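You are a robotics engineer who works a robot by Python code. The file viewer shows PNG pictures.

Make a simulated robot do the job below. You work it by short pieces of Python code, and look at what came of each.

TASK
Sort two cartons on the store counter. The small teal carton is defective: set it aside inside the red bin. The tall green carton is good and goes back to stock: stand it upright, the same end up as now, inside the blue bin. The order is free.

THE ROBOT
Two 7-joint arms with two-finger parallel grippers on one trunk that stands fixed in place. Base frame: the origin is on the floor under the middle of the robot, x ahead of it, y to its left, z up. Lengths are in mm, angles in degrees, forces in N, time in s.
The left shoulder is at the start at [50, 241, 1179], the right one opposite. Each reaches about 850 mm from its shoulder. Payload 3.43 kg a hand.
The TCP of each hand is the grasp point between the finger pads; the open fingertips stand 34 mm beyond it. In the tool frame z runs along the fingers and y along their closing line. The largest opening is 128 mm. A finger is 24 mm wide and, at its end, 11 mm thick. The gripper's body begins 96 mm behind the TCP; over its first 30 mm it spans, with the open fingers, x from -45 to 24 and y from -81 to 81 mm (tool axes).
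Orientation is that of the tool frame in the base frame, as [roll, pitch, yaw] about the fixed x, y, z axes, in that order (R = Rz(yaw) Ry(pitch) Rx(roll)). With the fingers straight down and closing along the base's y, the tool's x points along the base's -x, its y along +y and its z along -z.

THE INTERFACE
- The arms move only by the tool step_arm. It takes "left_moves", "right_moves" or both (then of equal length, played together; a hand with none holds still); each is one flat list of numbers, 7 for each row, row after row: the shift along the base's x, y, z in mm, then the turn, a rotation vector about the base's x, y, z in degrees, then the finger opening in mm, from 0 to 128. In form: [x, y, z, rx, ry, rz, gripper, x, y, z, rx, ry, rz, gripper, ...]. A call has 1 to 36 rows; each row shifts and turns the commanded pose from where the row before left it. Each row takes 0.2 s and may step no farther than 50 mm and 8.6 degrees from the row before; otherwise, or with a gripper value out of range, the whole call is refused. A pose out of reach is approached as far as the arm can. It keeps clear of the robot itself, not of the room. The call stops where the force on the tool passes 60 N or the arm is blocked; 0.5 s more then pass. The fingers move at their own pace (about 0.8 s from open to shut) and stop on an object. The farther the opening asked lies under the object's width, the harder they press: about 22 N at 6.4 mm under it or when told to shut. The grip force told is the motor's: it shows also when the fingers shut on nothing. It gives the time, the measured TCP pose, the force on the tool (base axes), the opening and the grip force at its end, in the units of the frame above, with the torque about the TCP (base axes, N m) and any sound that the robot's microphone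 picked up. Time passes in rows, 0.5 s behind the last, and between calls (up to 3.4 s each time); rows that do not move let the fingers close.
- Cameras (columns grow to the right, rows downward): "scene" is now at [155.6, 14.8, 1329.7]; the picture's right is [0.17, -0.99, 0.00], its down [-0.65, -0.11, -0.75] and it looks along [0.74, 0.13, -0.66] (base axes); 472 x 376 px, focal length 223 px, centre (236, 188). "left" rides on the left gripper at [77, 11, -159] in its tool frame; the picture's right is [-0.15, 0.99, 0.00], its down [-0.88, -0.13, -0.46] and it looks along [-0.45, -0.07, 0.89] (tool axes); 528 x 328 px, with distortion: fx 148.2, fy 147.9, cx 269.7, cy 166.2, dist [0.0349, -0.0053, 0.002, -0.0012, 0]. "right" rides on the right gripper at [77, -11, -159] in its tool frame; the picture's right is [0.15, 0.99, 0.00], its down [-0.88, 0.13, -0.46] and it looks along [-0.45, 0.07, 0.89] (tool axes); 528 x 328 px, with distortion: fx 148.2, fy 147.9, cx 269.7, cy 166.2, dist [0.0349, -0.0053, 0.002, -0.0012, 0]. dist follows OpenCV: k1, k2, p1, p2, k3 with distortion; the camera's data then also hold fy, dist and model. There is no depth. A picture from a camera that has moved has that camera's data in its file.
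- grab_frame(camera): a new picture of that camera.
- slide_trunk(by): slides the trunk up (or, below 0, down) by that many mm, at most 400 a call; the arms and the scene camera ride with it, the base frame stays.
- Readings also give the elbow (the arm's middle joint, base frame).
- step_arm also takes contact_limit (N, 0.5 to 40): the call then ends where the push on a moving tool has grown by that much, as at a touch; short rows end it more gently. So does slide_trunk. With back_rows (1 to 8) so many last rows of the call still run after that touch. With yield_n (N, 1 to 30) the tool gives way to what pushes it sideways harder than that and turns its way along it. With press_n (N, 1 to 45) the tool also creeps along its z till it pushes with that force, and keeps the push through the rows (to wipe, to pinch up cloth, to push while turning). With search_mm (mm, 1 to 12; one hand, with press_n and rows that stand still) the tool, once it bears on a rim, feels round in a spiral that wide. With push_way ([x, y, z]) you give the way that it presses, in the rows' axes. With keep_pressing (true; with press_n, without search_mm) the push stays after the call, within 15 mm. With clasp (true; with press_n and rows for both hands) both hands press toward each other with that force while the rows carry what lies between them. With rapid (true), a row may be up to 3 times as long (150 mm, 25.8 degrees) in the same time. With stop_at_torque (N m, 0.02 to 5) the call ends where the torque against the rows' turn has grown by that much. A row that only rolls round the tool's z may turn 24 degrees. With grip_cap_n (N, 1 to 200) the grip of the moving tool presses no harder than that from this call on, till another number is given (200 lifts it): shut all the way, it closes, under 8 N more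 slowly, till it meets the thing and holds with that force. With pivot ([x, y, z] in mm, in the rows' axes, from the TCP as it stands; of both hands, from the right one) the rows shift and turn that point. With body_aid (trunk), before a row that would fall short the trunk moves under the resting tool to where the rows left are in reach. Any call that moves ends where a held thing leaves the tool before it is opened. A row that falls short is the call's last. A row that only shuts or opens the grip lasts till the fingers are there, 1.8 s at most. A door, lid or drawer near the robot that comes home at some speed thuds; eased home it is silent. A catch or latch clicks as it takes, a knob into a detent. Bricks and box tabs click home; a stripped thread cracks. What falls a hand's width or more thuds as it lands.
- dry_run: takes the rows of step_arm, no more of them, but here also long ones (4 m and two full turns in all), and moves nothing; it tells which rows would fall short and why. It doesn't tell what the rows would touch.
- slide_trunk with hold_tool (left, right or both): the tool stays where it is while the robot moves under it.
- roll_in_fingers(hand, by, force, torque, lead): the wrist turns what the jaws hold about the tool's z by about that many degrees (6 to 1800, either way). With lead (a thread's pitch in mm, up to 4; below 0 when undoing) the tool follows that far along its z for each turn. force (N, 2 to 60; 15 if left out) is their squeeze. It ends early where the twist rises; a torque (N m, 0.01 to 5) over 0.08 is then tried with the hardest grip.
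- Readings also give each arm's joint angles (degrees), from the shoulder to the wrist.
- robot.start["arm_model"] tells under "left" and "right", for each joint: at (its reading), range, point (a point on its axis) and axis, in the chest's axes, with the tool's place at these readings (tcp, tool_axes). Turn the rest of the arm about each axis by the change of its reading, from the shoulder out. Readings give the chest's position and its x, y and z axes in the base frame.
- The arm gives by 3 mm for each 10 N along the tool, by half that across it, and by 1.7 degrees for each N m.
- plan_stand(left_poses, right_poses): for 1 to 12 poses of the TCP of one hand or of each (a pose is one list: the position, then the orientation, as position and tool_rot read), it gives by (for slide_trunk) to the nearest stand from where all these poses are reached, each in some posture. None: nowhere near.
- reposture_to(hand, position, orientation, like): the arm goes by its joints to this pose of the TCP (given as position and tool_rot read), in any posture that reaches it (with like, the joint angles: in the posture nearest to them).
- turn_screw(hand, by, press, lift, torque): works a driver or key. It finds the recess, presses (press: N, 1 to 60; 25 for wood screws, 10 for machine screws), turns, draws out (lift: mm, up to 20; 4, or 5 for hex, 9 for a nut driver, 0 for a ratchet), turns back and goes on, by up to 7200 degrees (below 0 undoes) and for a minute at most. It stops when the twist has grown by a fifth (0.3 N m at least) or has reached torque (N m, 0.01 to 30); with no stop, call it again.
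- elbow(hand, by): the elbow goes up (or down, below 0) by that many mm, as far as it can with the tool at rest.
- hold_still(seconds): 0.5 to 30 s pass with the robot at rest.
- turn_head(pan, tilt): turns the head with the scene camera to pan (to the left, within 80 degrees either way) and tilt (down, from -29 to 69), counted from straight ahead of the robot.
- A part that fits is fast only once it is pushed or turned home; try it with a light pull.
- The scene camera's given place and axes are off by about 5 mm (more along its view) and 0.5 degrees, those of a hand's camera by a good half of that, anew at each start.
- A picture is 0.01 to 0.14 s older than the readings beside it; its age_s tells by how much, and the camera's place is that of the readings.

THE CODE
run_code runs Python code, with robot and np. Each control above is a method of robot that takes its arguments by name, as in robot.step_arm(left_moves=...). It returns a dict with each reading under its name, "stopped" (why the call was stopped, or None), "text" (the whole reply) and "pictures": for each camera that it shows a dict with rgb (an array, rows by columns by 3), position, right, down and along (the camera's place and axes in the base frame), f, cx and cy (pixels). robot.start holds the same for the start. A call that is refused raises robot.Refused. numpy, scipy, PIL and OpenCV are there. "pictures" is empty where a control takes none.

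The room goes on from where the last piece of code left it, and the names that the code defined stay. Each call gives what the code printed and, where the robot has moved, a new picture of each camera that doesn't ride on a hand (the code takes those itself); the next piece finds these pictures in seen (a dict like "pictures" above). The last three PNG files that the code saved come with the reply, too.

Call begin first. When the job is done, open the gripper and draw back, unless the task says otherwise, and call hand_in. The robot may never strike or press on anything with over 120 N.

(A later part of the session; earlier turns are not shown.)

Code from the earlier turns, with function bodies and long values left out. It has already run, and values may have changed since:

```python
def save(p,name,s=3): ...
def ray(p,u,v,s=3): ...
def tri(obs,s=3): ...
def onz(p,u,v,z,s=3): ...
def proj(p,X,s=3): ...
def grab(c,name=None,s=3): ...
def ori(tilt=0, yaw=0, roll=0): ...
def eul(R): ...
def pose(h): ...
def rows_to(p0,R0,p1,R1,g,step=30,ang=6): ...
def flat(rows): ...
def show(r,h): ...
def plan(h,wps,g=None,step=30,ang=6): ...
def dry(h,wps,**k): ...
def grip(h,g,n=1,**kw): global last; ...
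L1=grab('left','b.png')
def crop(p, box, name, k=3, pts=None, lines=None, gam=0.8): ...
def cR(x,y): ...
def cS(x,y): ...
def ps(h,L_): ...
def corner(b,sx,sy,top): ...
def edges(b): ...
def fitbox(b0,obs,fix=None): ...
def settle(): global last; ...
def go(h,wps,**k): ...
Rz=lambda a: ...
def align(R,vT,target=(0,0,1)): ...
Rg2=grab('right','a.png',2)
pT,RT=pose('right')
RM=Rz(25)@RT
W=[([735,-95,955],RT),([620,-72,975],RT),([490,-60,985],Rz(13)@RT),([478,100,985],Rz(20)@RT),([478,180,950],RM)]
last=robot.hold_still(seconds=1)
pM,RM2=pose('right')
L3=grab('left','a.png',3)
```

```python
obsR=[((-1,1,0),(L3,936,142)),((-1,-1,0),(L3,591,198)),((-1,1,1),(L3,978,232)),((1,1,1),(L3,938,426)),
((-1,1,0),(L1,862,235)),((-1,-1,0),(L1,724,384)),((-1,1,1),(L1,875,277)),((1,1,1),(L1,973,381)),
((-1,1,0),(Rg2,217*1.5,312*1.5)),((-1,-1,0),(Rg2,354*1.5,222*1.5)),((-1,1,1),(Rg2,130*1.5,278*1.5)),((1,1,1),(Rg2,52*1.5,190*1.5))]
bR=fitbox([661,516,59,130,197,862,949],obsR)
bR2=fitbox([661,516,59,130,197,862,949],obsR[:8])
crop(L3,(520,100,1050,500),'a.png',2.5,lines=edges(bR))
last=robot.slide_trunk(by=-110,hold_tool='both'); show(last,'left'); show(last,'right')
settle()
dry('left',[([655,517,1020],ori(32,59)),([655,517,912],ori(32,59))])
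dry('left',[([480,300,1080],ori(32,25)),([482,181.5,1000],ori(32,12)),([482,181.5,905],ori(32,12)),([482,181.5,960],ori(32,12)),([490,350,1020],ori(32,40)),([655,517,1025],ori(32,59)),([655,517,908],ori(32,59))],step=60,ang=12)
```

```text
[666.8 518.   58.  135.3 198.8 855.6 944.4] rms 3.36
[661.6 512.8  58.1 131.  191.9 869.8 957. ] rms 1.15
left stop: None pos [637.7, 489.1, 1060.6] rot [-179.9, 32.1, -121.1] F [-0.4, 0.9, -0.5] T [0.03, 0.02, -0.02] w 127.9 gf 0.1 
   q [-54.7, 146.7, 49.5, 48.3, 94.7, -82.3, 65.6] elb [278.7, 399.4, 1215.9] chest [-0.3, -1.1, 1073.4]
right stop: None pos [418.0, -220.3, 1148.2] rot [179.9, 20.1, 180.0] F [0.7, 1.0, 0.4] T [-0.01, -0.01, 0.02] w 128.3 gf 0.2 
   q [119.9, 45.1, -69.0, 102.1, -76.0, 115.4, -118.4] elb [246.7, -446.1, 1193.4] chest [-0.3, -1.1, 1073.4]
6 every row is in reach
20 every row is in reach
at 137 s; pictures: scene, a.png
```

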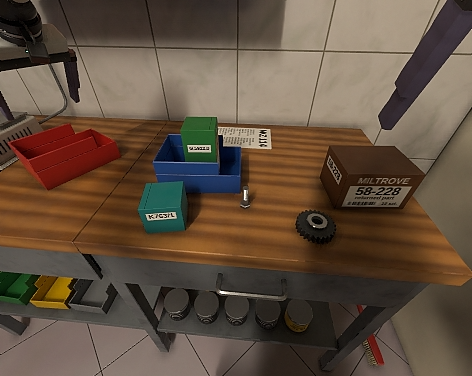

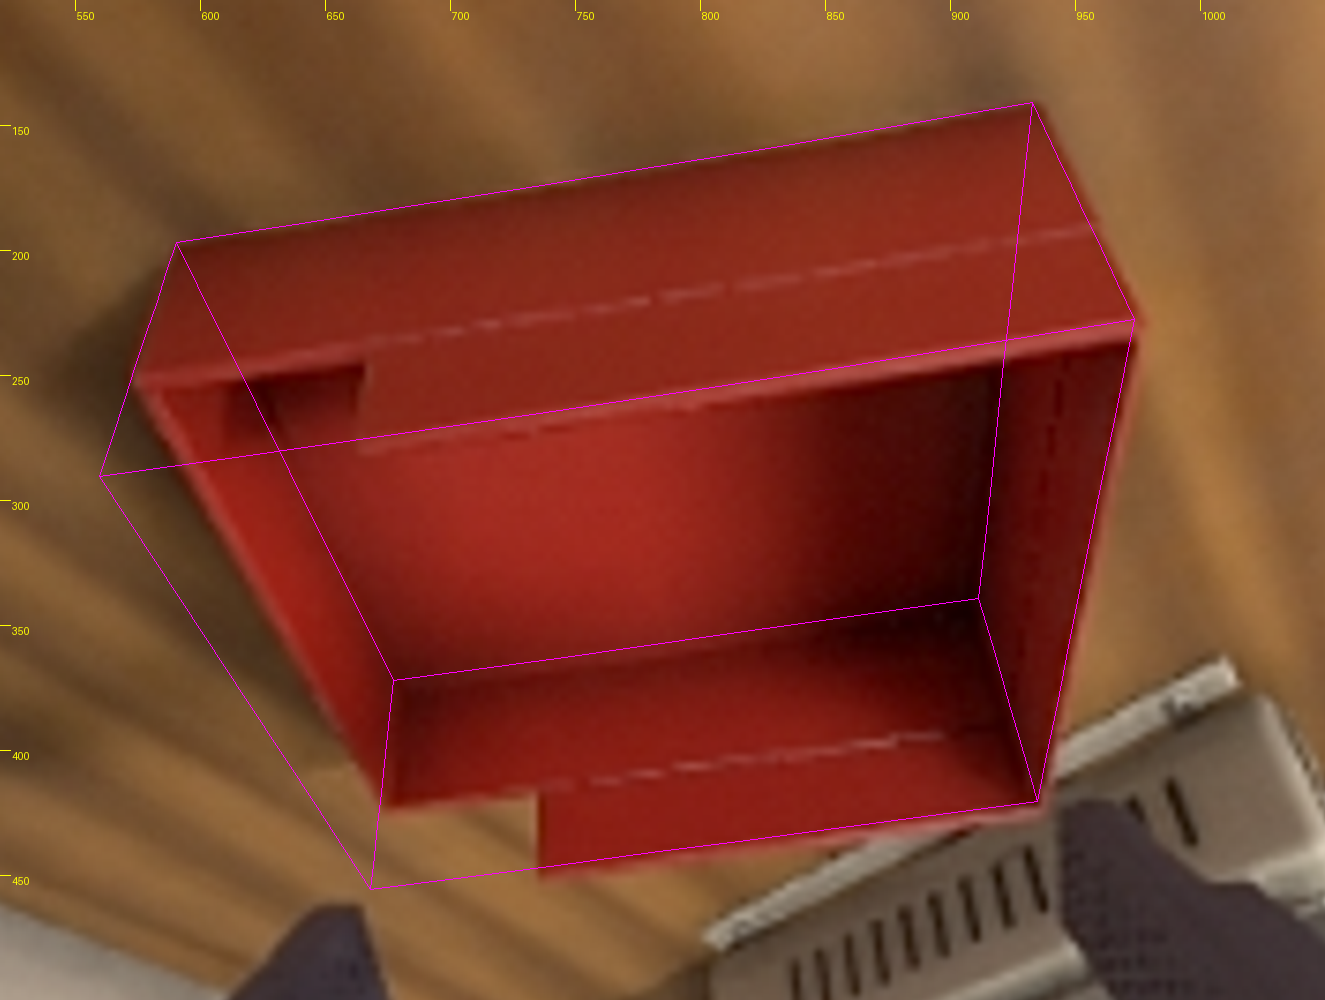

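```python
Rl=ori(32,12)
um=np.array([np.cos(np.radians(12)),np.sin(np.radians(12)),0])
cM=pM+3*um; bM=np.array([cM[0],cM[1],12,79,79,861,929])
go('left',[([490,330,1080],ori(32,28)),([470,179,1010],Rl)],g=102,step=25,ang=5)
L4=grab('left','a.png',3)
crop(L4,(560,130,1060,560),'b.png',2.5,lines=edges(bM))
```

```text
left stop: None pos [469.2, 176.7, 1009.3] rot [179.6, 32.0, -167.9] F [-0.3, -1.3, 0.6] T [0.02, 0.02, 0.01] w 101.8 gf 0.1 
   q [-38.8, 142.7, 59.5, 120.2, 93.6, -73.3, 88.4] elb [220.2, 416.0, 1269.0] chest [-0.3, 0.9, 1074.0]
   >> left joints allow a turn about the tool's z of: [260.0, -80.0]
at 141 s; pictures: scene, a.png, b.png
```

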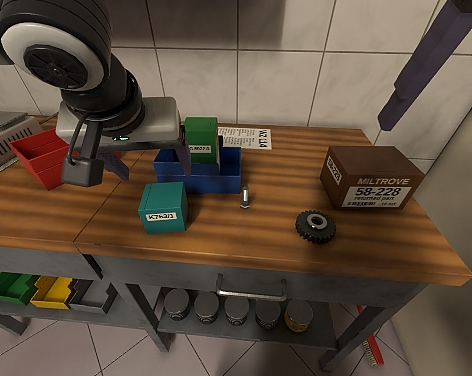

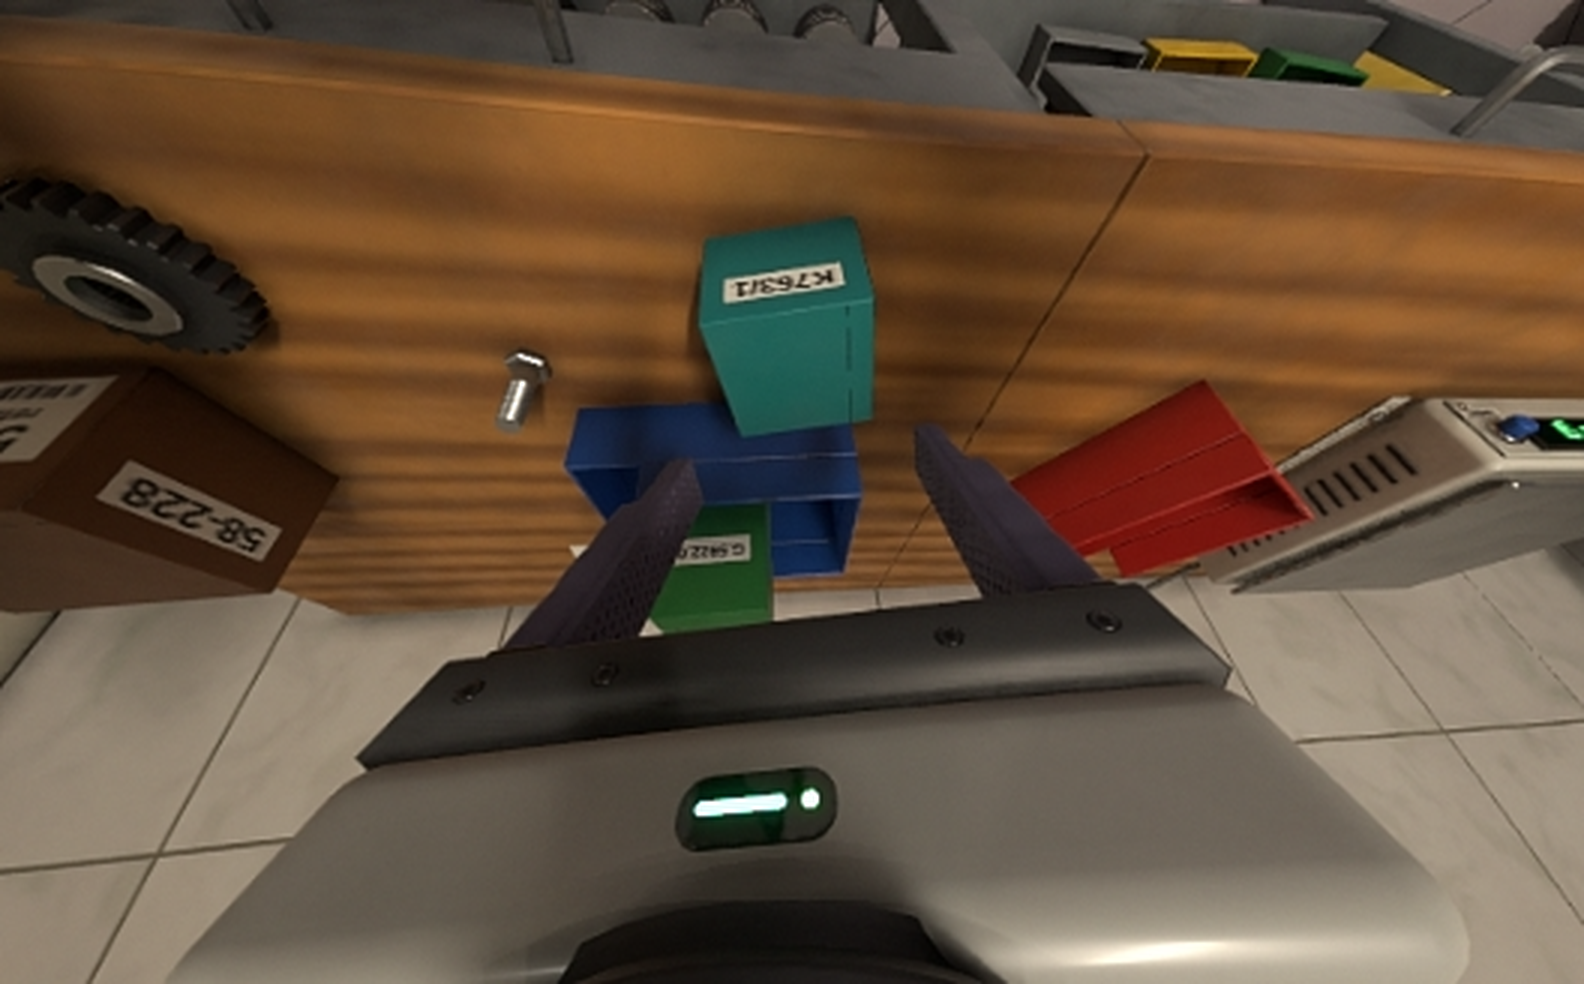

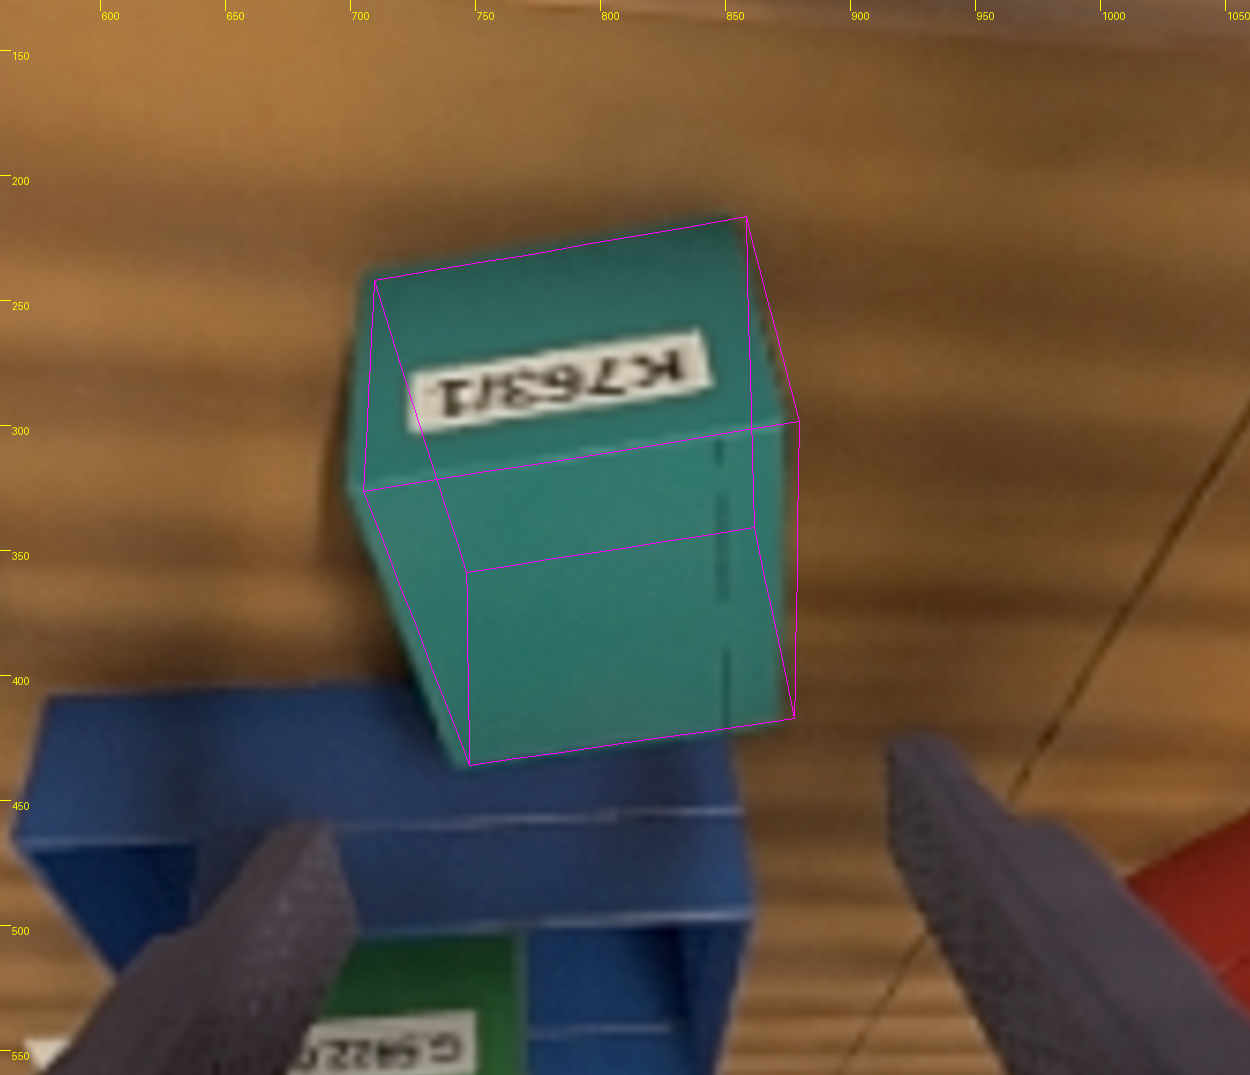

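```python
Cl=np.array([483,180.5,909.])
go('left',[(Cl+[0,0,60],Rl)],step=15)
go('left',[(Cl,Rl)],step=8,contact_limit=4)
if not last['stopped']:
    go('left',[(Cl,Rl)],step=8,contact_limit=4)
    grip('left',85,2); grip('left',0,4)
    settle(); pL,RL=pose('left')
    La=grab('left')
    go('left',[(pL+[0,0,25],RL)],step=6)
    last=robot.hold_still(seconds=1.5); show(last,'left')
    Lb=grab('left')
    crop(La,(560,220,1060,640),'a.png',2);crop(Lb,(560,220,1060,640),'b.png',2)
```

```text
left stop: None pos [483.5, 181.5, 969.1] rot [179.6, 31.9, -168.5] F [-0.6, -0.1, 0.3] T [0.0, 0.0, 0.02] w 101.8 gf 0.1 
   q [-43.1, 143.2, 55.5, 120.5, 87.3, -68.7, 90.6] elb [234.7, 411.9, 1258.2] chest [-0.4, 0.9, 1074.0]
   >> left joints allow a turn about the tool's z of: [260.0, -80.0]
left stop: None pos [485.3, 179.5, 908.7] rot [-179.8, 31.9, -168.2] F [-0.8, 0.6, -0.7] T [0.01, 0.01, 0.01] w 101.8 gf 0.1 
   q [-49.8, 144.6, 51.6, 122.9, 77.0, -64.4, 99.0] elb [256.7, 406.5, 1234.3] chest [-0.3, 0.9, 1073.6]
   >> left joints allow a turn about the tool's z of: [270.0, -70.0]
left stop: None pos [483.7, 181.0, 907.9] rot [-179.8, 32.4, -167.6] F [-0.9, 0.6, 0.9] T [0.03, 0.01, 0.02] w 101.8 gf 0.1 
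   q [-49.6, 144.5, 51.4, 123.7, 76.1, -64.7, 100.2] elb [259.0, 406.7, 1233.2] chest [-0.4, 0.9, 1073.6]
   >> left joints allow a turn about the tool's z of: [270.0, -70.0]
left stop: None pos [483.8, 181.1, 907.9] rot [-179.8, 32.4, -167.6] F [0.3, 0.0, 0.5] T [0.0, 0.01, 0.02] w 84.7 gf 0.2 
   q [-49.6, 144.4, 51.4, 123.7, 76.1, -64.7, 100.2] elb [259.0, 406.7, 1233.2] chest [-0.3, 0.9, 1073.6]
   >> left joints allow a turn about the tool's z of: [270.0, -70.0]
left stop: None pos [483.8, 181.0, 908.0] rot [-179.9, 32.4, -167.6] F [0.4, 0.7, 0.4] T [0.0, 0.03, 0.01] w 78.3 gf 21.6 
   q [-49.6, 144.5, 51.4, 123.7, 76.1, -64.8, 100.2] elb [253.5, 409.1, 1233.2] chest [-0.3, 0.9, 1073.6]
   >> left joints allow a turn about the tool's z of: [270.0, -70.0]
left stop: None pos [482.3, 182.6, 934.5] rot [-179.9, 32.4, -167.6] F [-0.9, -0.1, -1.1] T [0.0, 0.0, 0.03] w 78.3 gf 21.6 
   q [-47.3, 143.2, 53.8, 123.3, 80.2, -67.0, 96.9] elb [247.2, 412.2, 1242.1] chest [0.6, -0.6, 1074.7]
   >> left joints allow a turn about the tool's z of: [270.0, -80.0]
left stop: None pos [482.1, 182.4, 934.3] rot [-179.9, 32.4, -167.7] F [-0.4, 0.4, -0.8] T [0.0, 0.01, 0.0] w 78.3 gf 21.8 
   q [-47.3, 143.3, 53.7, 123.3, 80.2, -66.9, 96.9] elb [247.2, 412.2, 1242.1] chest [0.5, -0.7, 1074.6]
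at 153 s; pictures: scene, a.png, b.png
```

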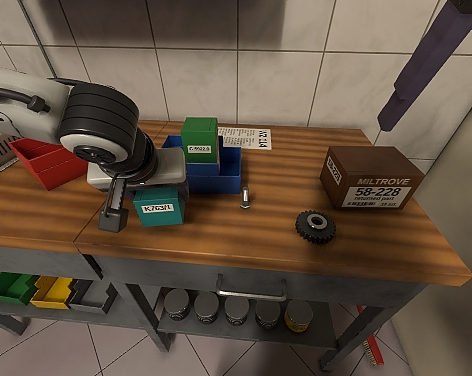

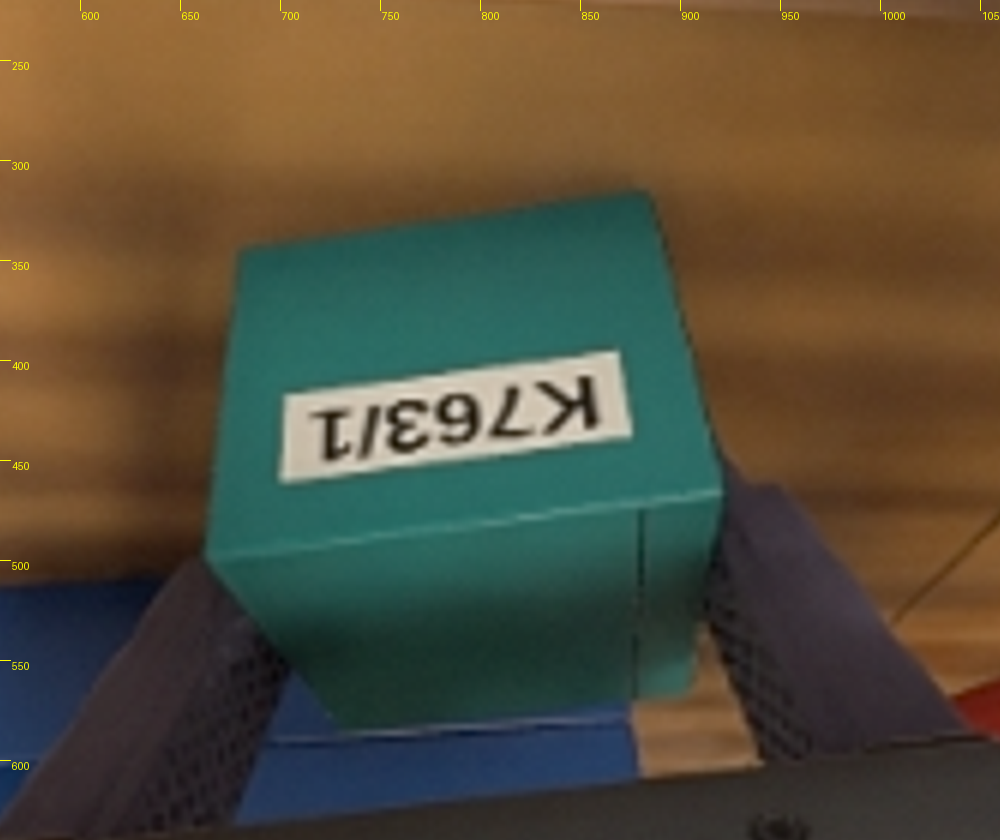

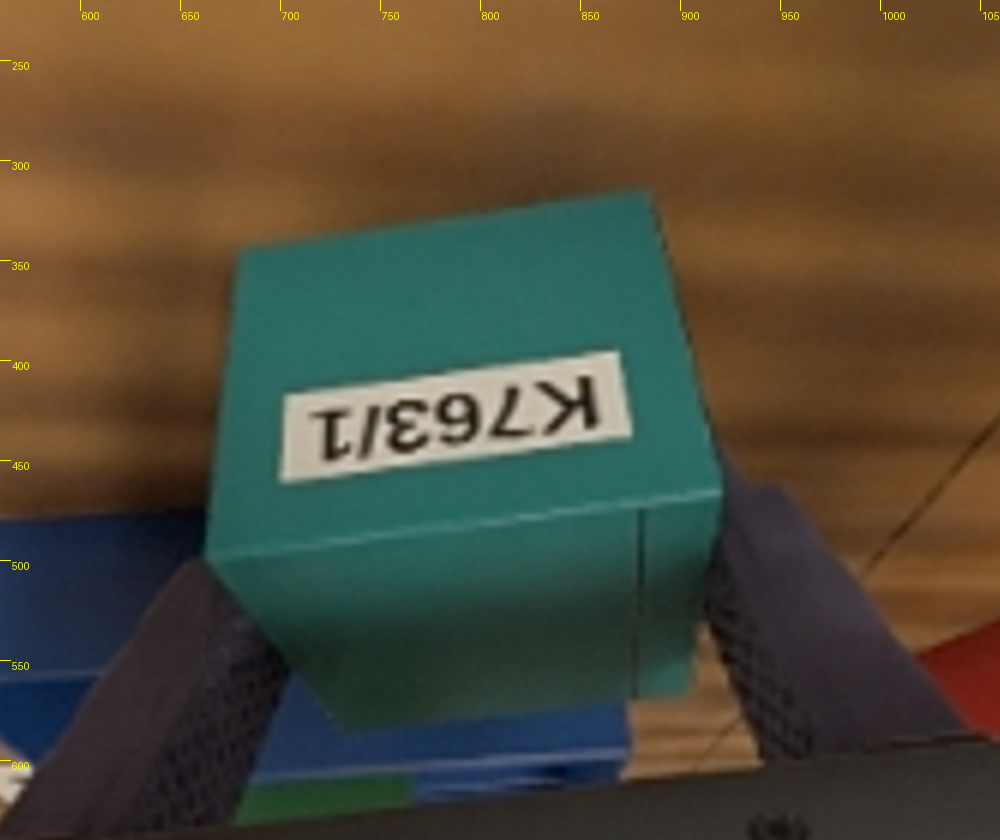

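```python
RR=Rz(58-12.4)@RL
PR=np.array([661,513,1020.])
W=[([488,320,965],Rz(15)@RL),([555,385,1020],RR),(PR,RR)]
dry('left',W+[([661,513,905],RR)],step=30)
go('left',W,step=13,ang=3)
L5=grab('left','a.png',3); S8=grab('scene','b.png',3)
crop(L5,(450,130,1150,640),'c.png',2,lines=edges(bR2))
```

```text
21 every row is in reach
left stop: None pos [660.8, 510.8, 1019.0] rot [-179.9, 32.2, -122.0] F [-0.6, -0.5, -0.9] T [-0.01, -0.01, 0.0] w 78.3 gf 21.8 
   q [-63.6, 146.7, 56.3, 40.4, 90.0, -79.0, 61.3] elb [292.3, 395.6, 1181.1] chest [-0.3, -0.2, 1073.4]
   >> left joints allow a turn about the tool's z of: [230.0, -110.0]
at 161 s; pictures: scene, a.png, b.png, c.png
```

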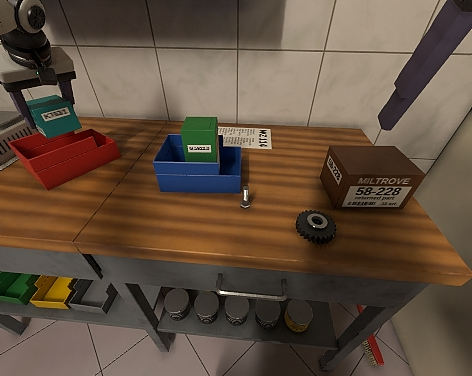

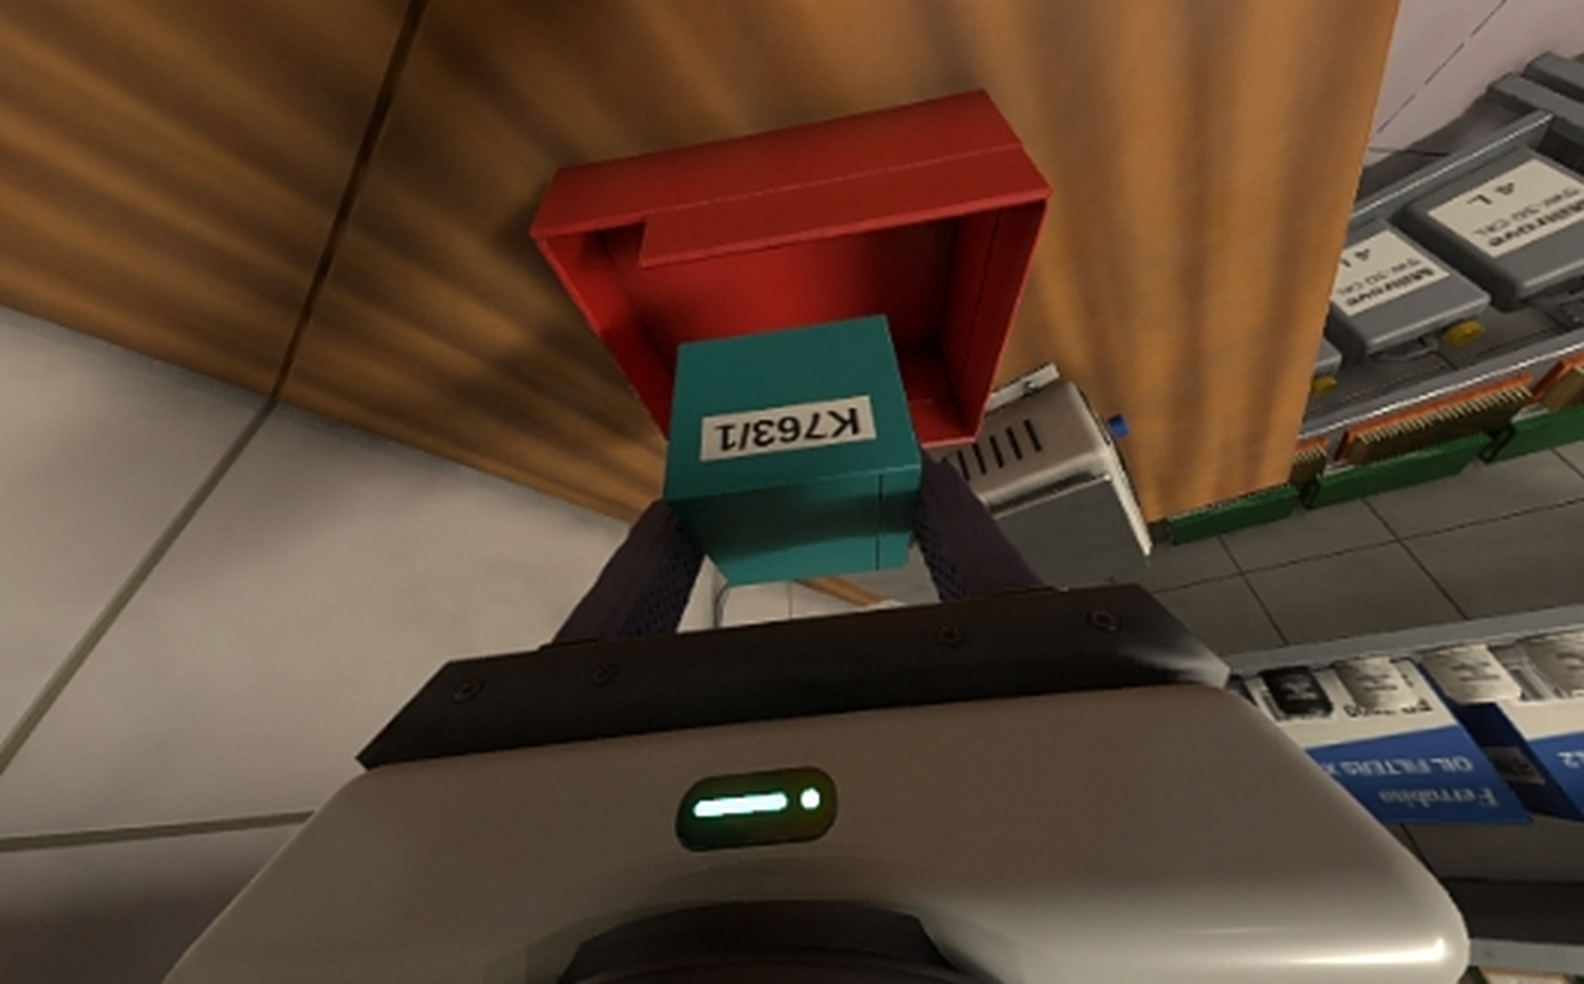

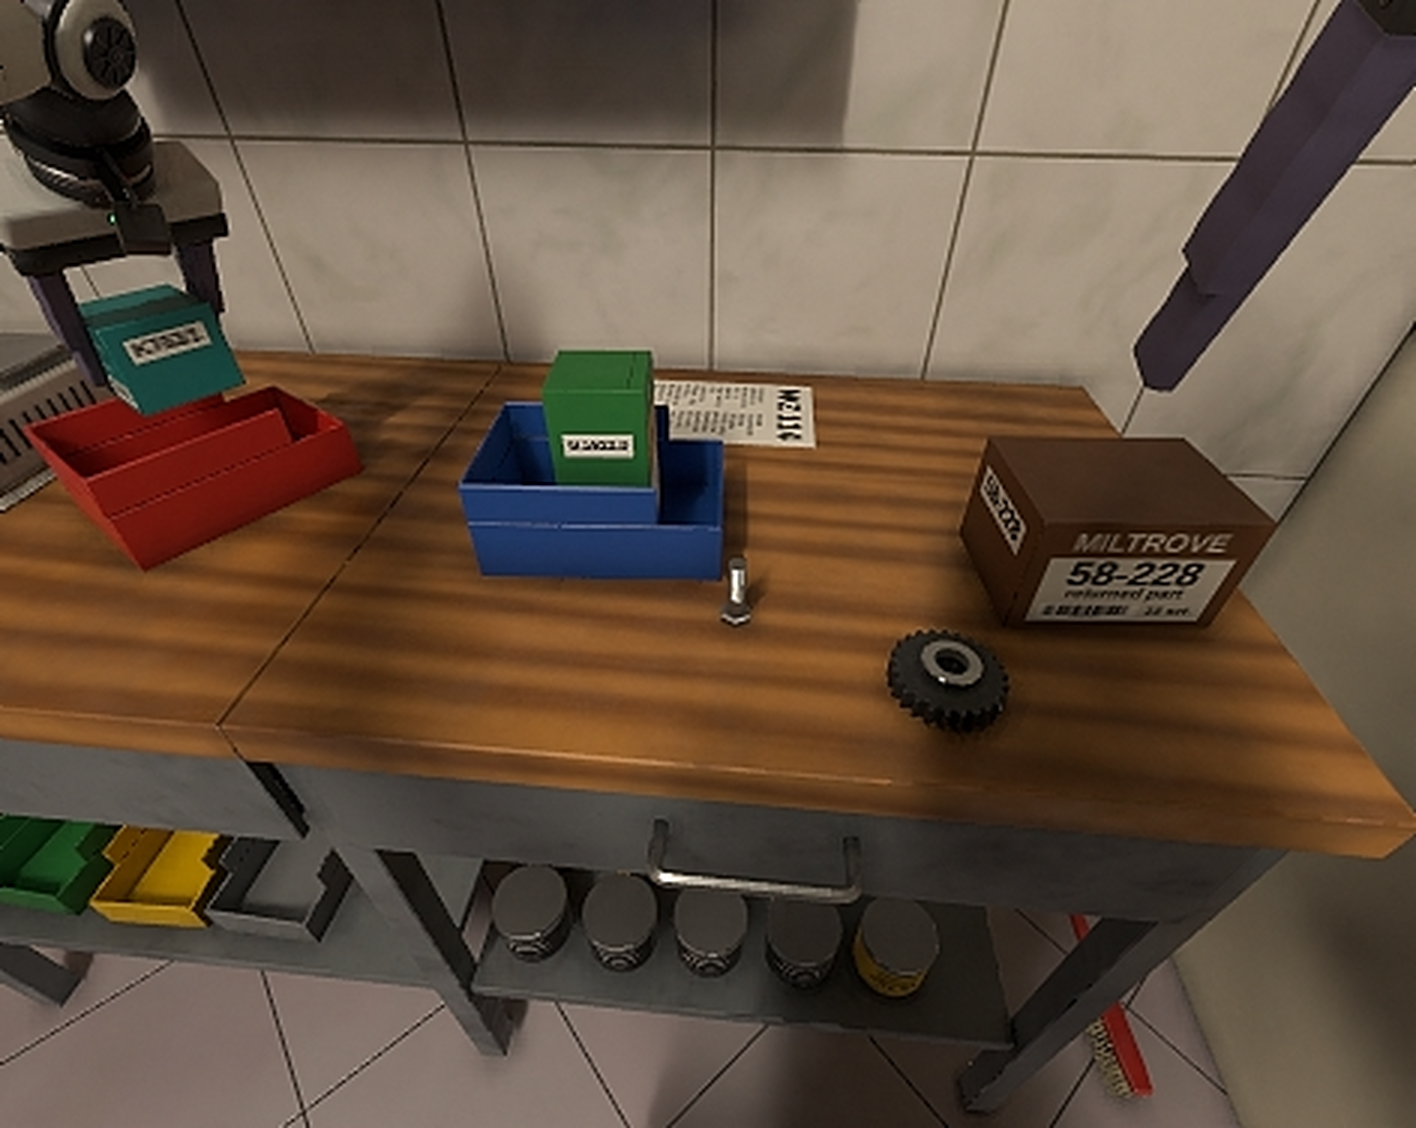

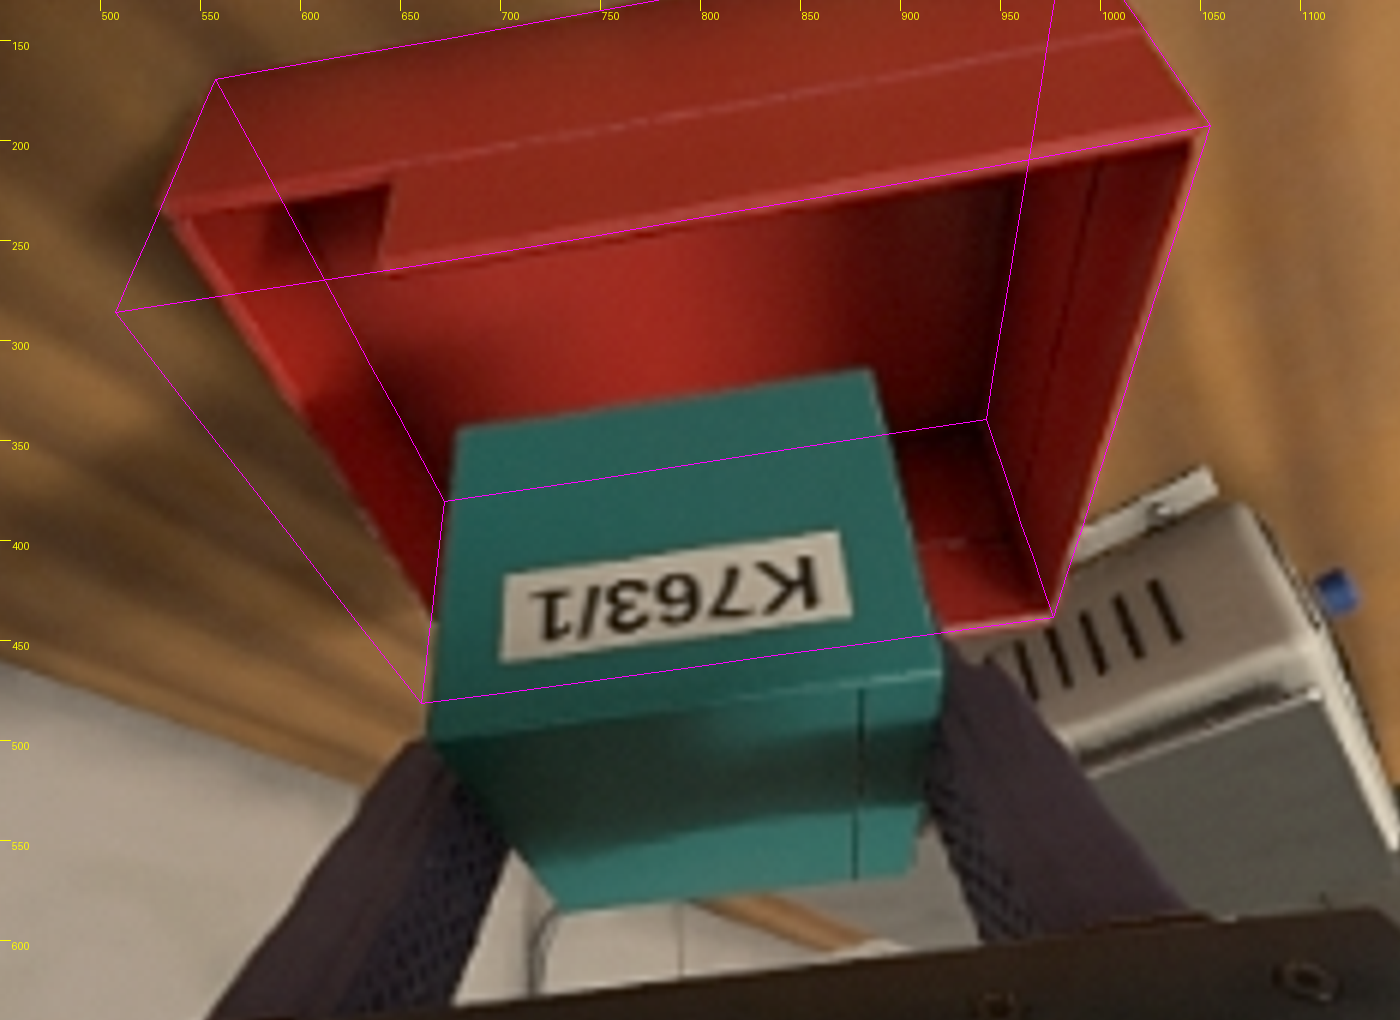

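```python
settle()
d=dry('left',[([662,513,905],RR)],step=10)
if 'every row is in reach' in d['text']:
    go('left',[([662,513,970],RR)],step=10,contact_limit=4)
    if not last['stopped']: go('left',[([662,513,924],RR)],step=8,contact_limit=4)
    if not last['stopped']: go('left',[([662,513,902],RR)],step=2,contact_limit=3)
    last=robot.hold_still(seconds=1); show(last,'left')
    L6=grab('left','a.png',3); grab('scene','b.png',3)
```

```text
12 every row is in reach
left stop: None pos [661.2, 514.8, 970.1] rot [179.8, 32.6, -122.1] F [-0.6, 0.2, -0.4] T [-0.01, -0.02, 0.01] w 78.3 gf 21.7 
   q [-66.4, 143.9, 54.6, 46.4, 88.3, -74.3, 66.5] elb [291.0, 408.9, 1166.3] chest [-0.2, -0.1, 1073.4]
   >> left joints allow a turn about the tool's z of: [240.0, -100.0]
left stop: None pos [661.9, 512.5, 923.7] rot [179.9, 32.6, -122.1] F [0.2, 0.3, -1.5] T [-0.01, 0.02, 0.02] w 78.3 gf 21.7 
   q [-66.7, 145.1, 43.5, 49.7, 94.8, -66.3, 70.9] elb [300.3, 409.3, 1167.1] chest [0.1, 0.2, 1075.1]
   >> left joints allow a turn about the tool's z of: [240.0, -100.0]
left stop: stopped in row 8 (left hand): the force on the tool changed by as much as was asked; the commanded pose now lies on the row's line, as far along as the tool got pos [661.0, 511.7, 913.0] rot [-179.8, 32.5, -122.0] F [0.5, 0.0, -0.8] T [-0.07, 0.01, 0.0] w 78.3 gf 21.8 
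   q [-66.3, 146.1, 39.1, 50.3, 98.2, -63.4, 71.6] elb [298.4, 403.3, 1165.5] chest [0.0, 0.2, 1074.9]
   >> left joints allow a turn about the tool's z of: [240.0, -100.0]
   >> stopped in row 8 (left hand): the force on the tool changed by as much as was asked; the commanded pose now lies on the row's line, as far along as the tool got
left stop: None pos [661.0, 511.7, 913.0] rot [-179.8, 32.5, -122.0] F [0.4, 0.0, -0.3] T [-0.02, -0.01, -0.03] w 78.3 gf 21.1 
   q [-66.3, 146.1, 39.1, 50.3, 98.2, -63.4, 71.6] elb [298.4, 403.3, 1165.5] chest [0.0, 0.2, 1074.9]
at 171 s; pictures: scene, a.png, b.png
```

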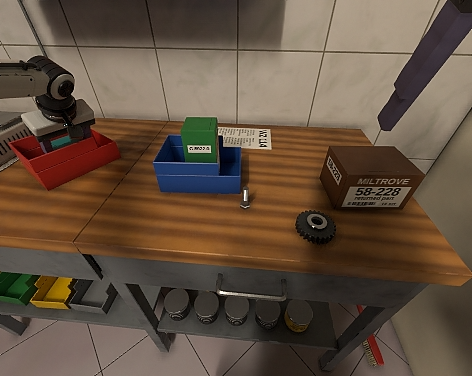

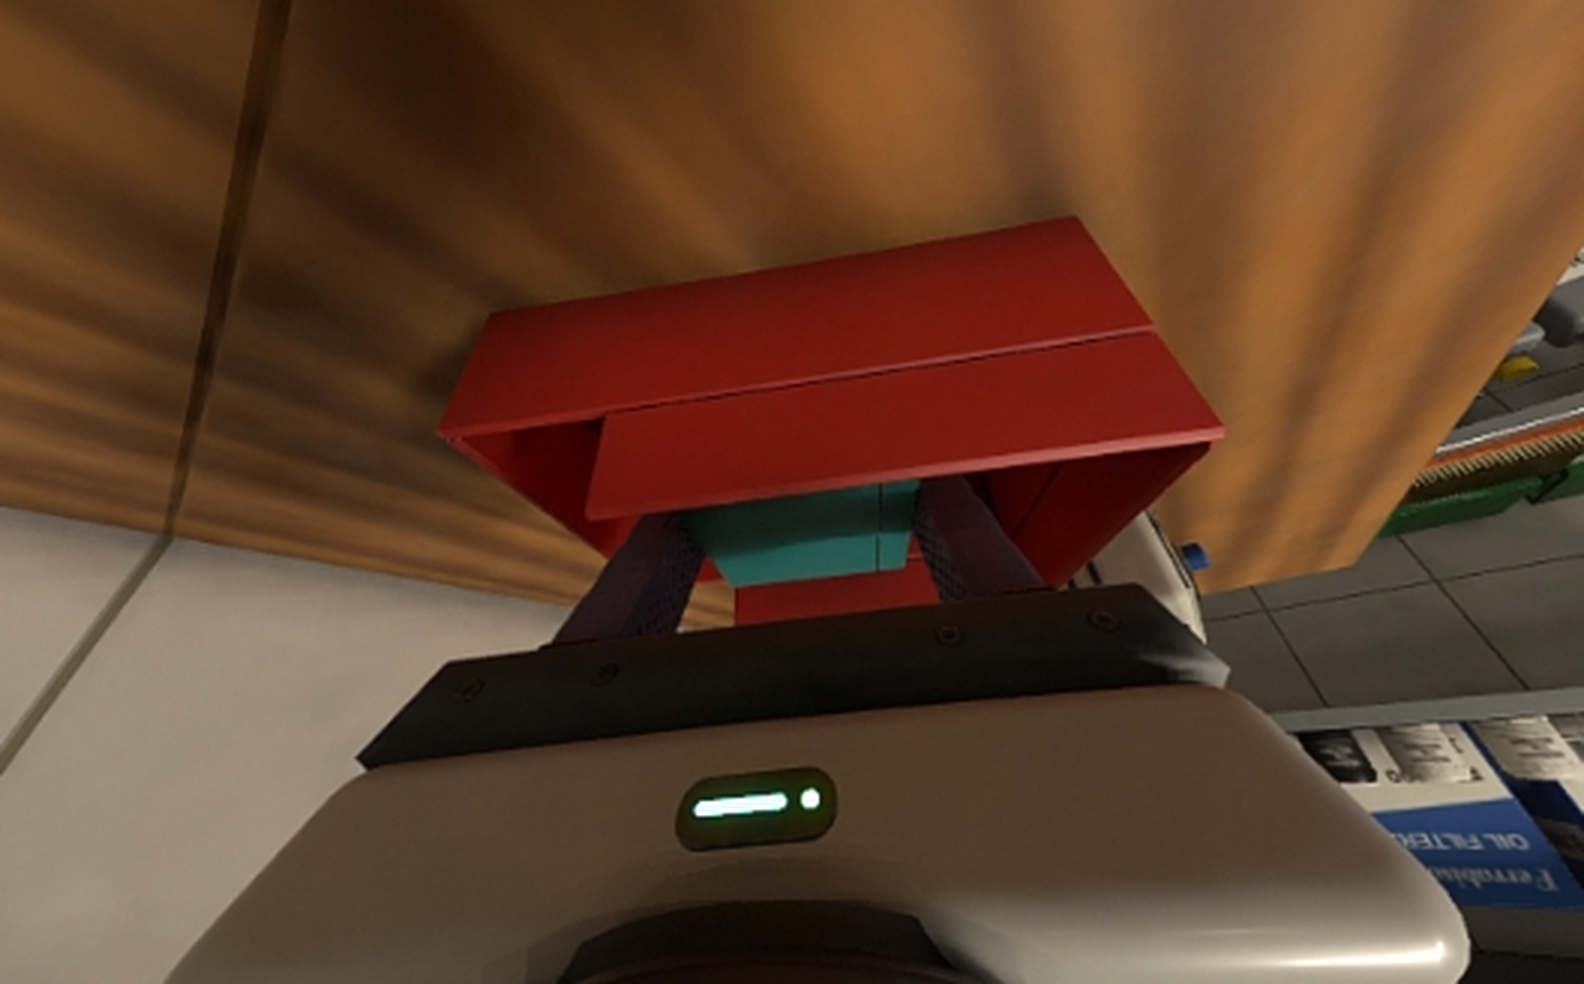

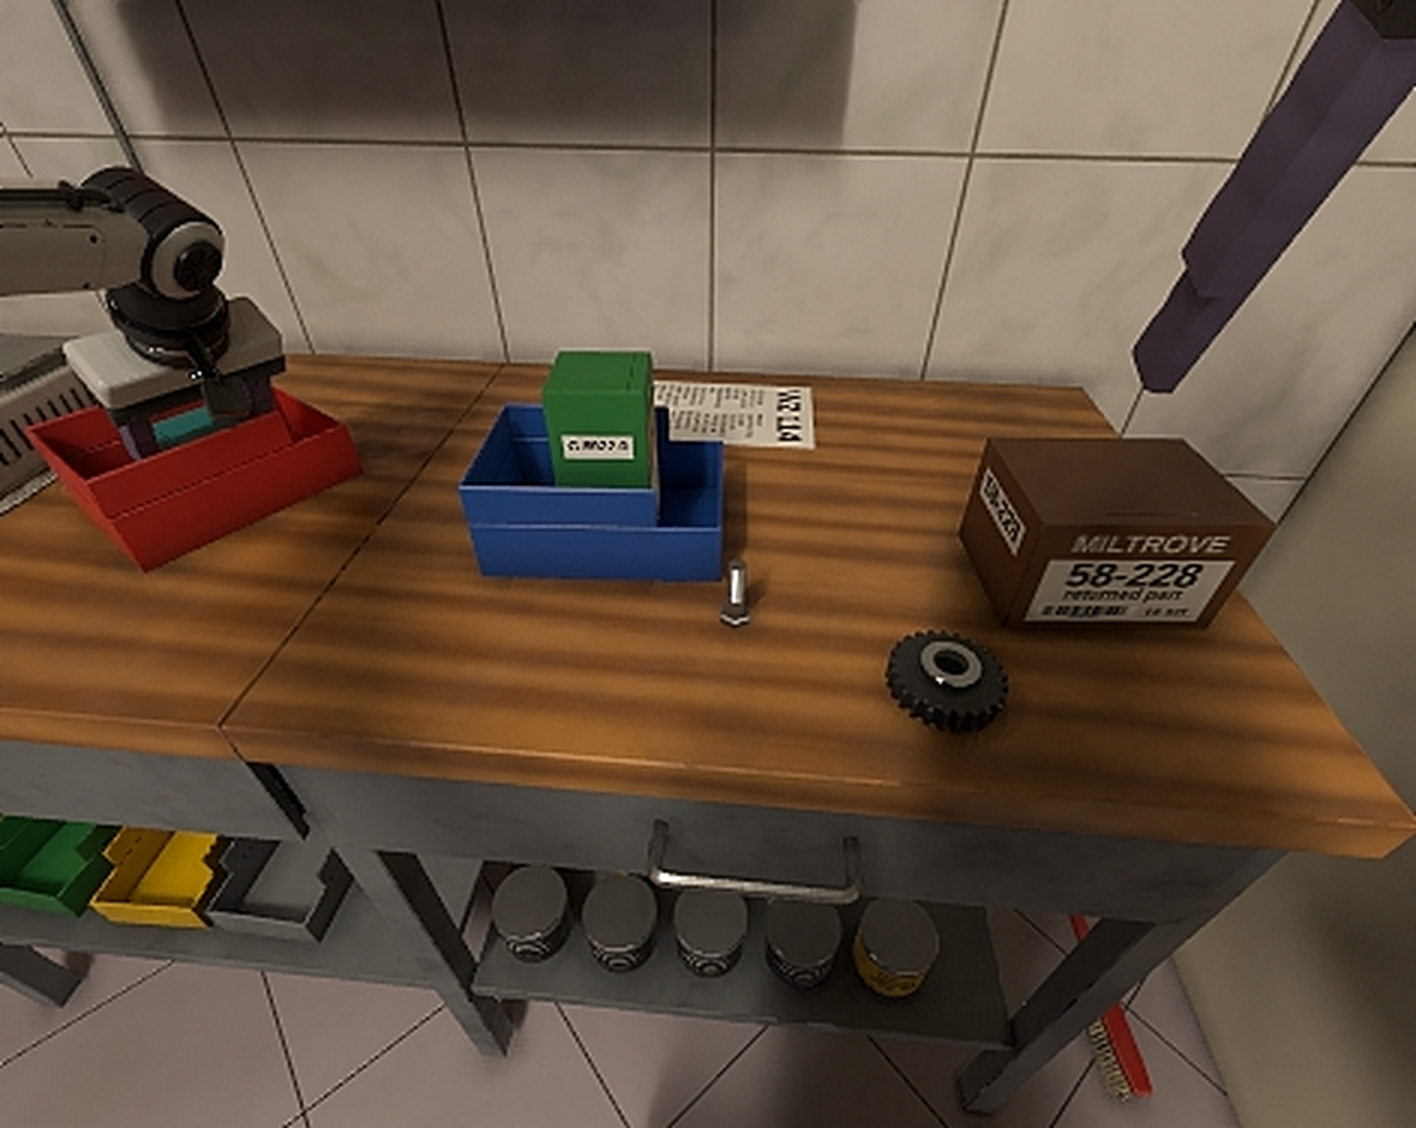

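```python
grip('left',86,2); grip('left',100,3)
p,R=pose('left')
go('left',[(p+[-5,-8,110],R)],step=12,contact_limit=4)
if not last['stopped']:
    go('left',[([600,440,1130],ori(22,35))],g=128,step=25,ang=5)
    L7=grab('left','a.png',3)
    go('left',[([470,300,1170],ori(20,5))],step=25,ang=5)
    last=robot.slide_trunk(by=105); show(last,'left'); show(last,'right')
    last=robot.hold_still(seconds=2)
    L8=grab('left','b.png',3); S9=grab('scene','c.png',3)
```

```text
left stop: None pos [661.0, 511.8, 913.0] rot [-179.8, 32.5, -122.0] F [0.8, 0.9, 0.8] T [0.01, 0.03, -0.02] w 86.6 gf 0.1 
   q [-66.3, 146.1, 39.1, 50.3, 98.2, -63.4, 71.6] elb [298.4, 403.3, 1165.5] chest [0.0, 0.2, 1074.9]
   >> left joints allow a turn about the tool's z of: [240.0, -100.0]
left stop: None pos [661.0, 511.7, 913.0] rot [-179.8, 32.5, -122.0] F [0.0, 0.2, -0.4] T [0.01, 0.0, -0.01] w 99.5 gf 0.1 
   q [-66.3, 146.1, 39.1, 50.3, 98.2, -63.4, 71.6] elb [298.4, 403.3, 1165.5] chest [0.0, 0.2, 1074.9]
   >> left joints allow a turn about the tool's z of: [240.0, -100.0]
left stop: None pos [655.6, 504.4, 1023.6] rot [-179.8, 32.5, -122.0] F [0.6, -0.2, 0.6] T [0.02, 0.03, 0.0] w 99.5 gf 0.1 
   q [-59.3, 147.2, 47.0, 44.9, 96.5, -76.4, 63.8] elb [288.6, 396.1, 1202.0] chest [0.7, 0.1, 1075.1]
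   >> left joints allow a turn about the tool's z of: [230.0, -100.0]
left stop: None pos [600.7, 441.9, 1130.8] rot [-179.7, 21.8, -144.9] F [-0.1, 0.0, -0.5] T [0.0, 0.02, -0.04] w 127.6 gf 0.0 
   q [-46.9, 143.5, 57.3, 49.4, 104.0, -91.8, 40.1] elb [246.2, 412.3, 1247.7] chest [0.5, -0.2, 1076.7]
   >> left joints allow a turn about the tool's z of: [210.0, -130.0]
left stop: None pos [469.6, 299.1, 1167.6] rot [179.4, 20.2, -175.2] F [0.4, -0.2, -0.3] T [0.01, 0.03, 0.04] w 127.6 gf 0.1 
   q [-29.7, 133.1, 64.3, 88.9, 114.3, -97.2, 41.4] elb [167.2, 452.8, 1265.7] chest [0.5, -0.2, 1076.7]
   >> left joints allow a turn about the tool's z of: [210.0, -140.0]
left stop: None pos [471.1, 299.8, 1271.6] rot [179.5, 20.1, -175.1] F [0.1, -0.4, 0.5] T [-0.02, -0.02, -0.01] w 127.6 gf 0.1 
   q [-30.9, 132.9, 66.0, 88.6, 113.6, -98.1, 41.8] elb [171.5, 456.2, 1368.3] chest [-0.8, 0.1, 1180.7]
right stop: None pos [420.2, -220.2, 1251.6] rot [179.9, 19.8, 179.8] F [0.1, 0.0, -0.5] T [-0.03, 0.0, 0.03] w 128.3 gf 0.1 
   q [119.6, 45.4, -69.2, 102.7, -76.2, 115.0, -118.2] elb [246.7, -449.2, 1302.0] chest [-0.8, 0.1, 1180.7]
at 187 s; pictures: scene, a.png, b.png, c.png
```

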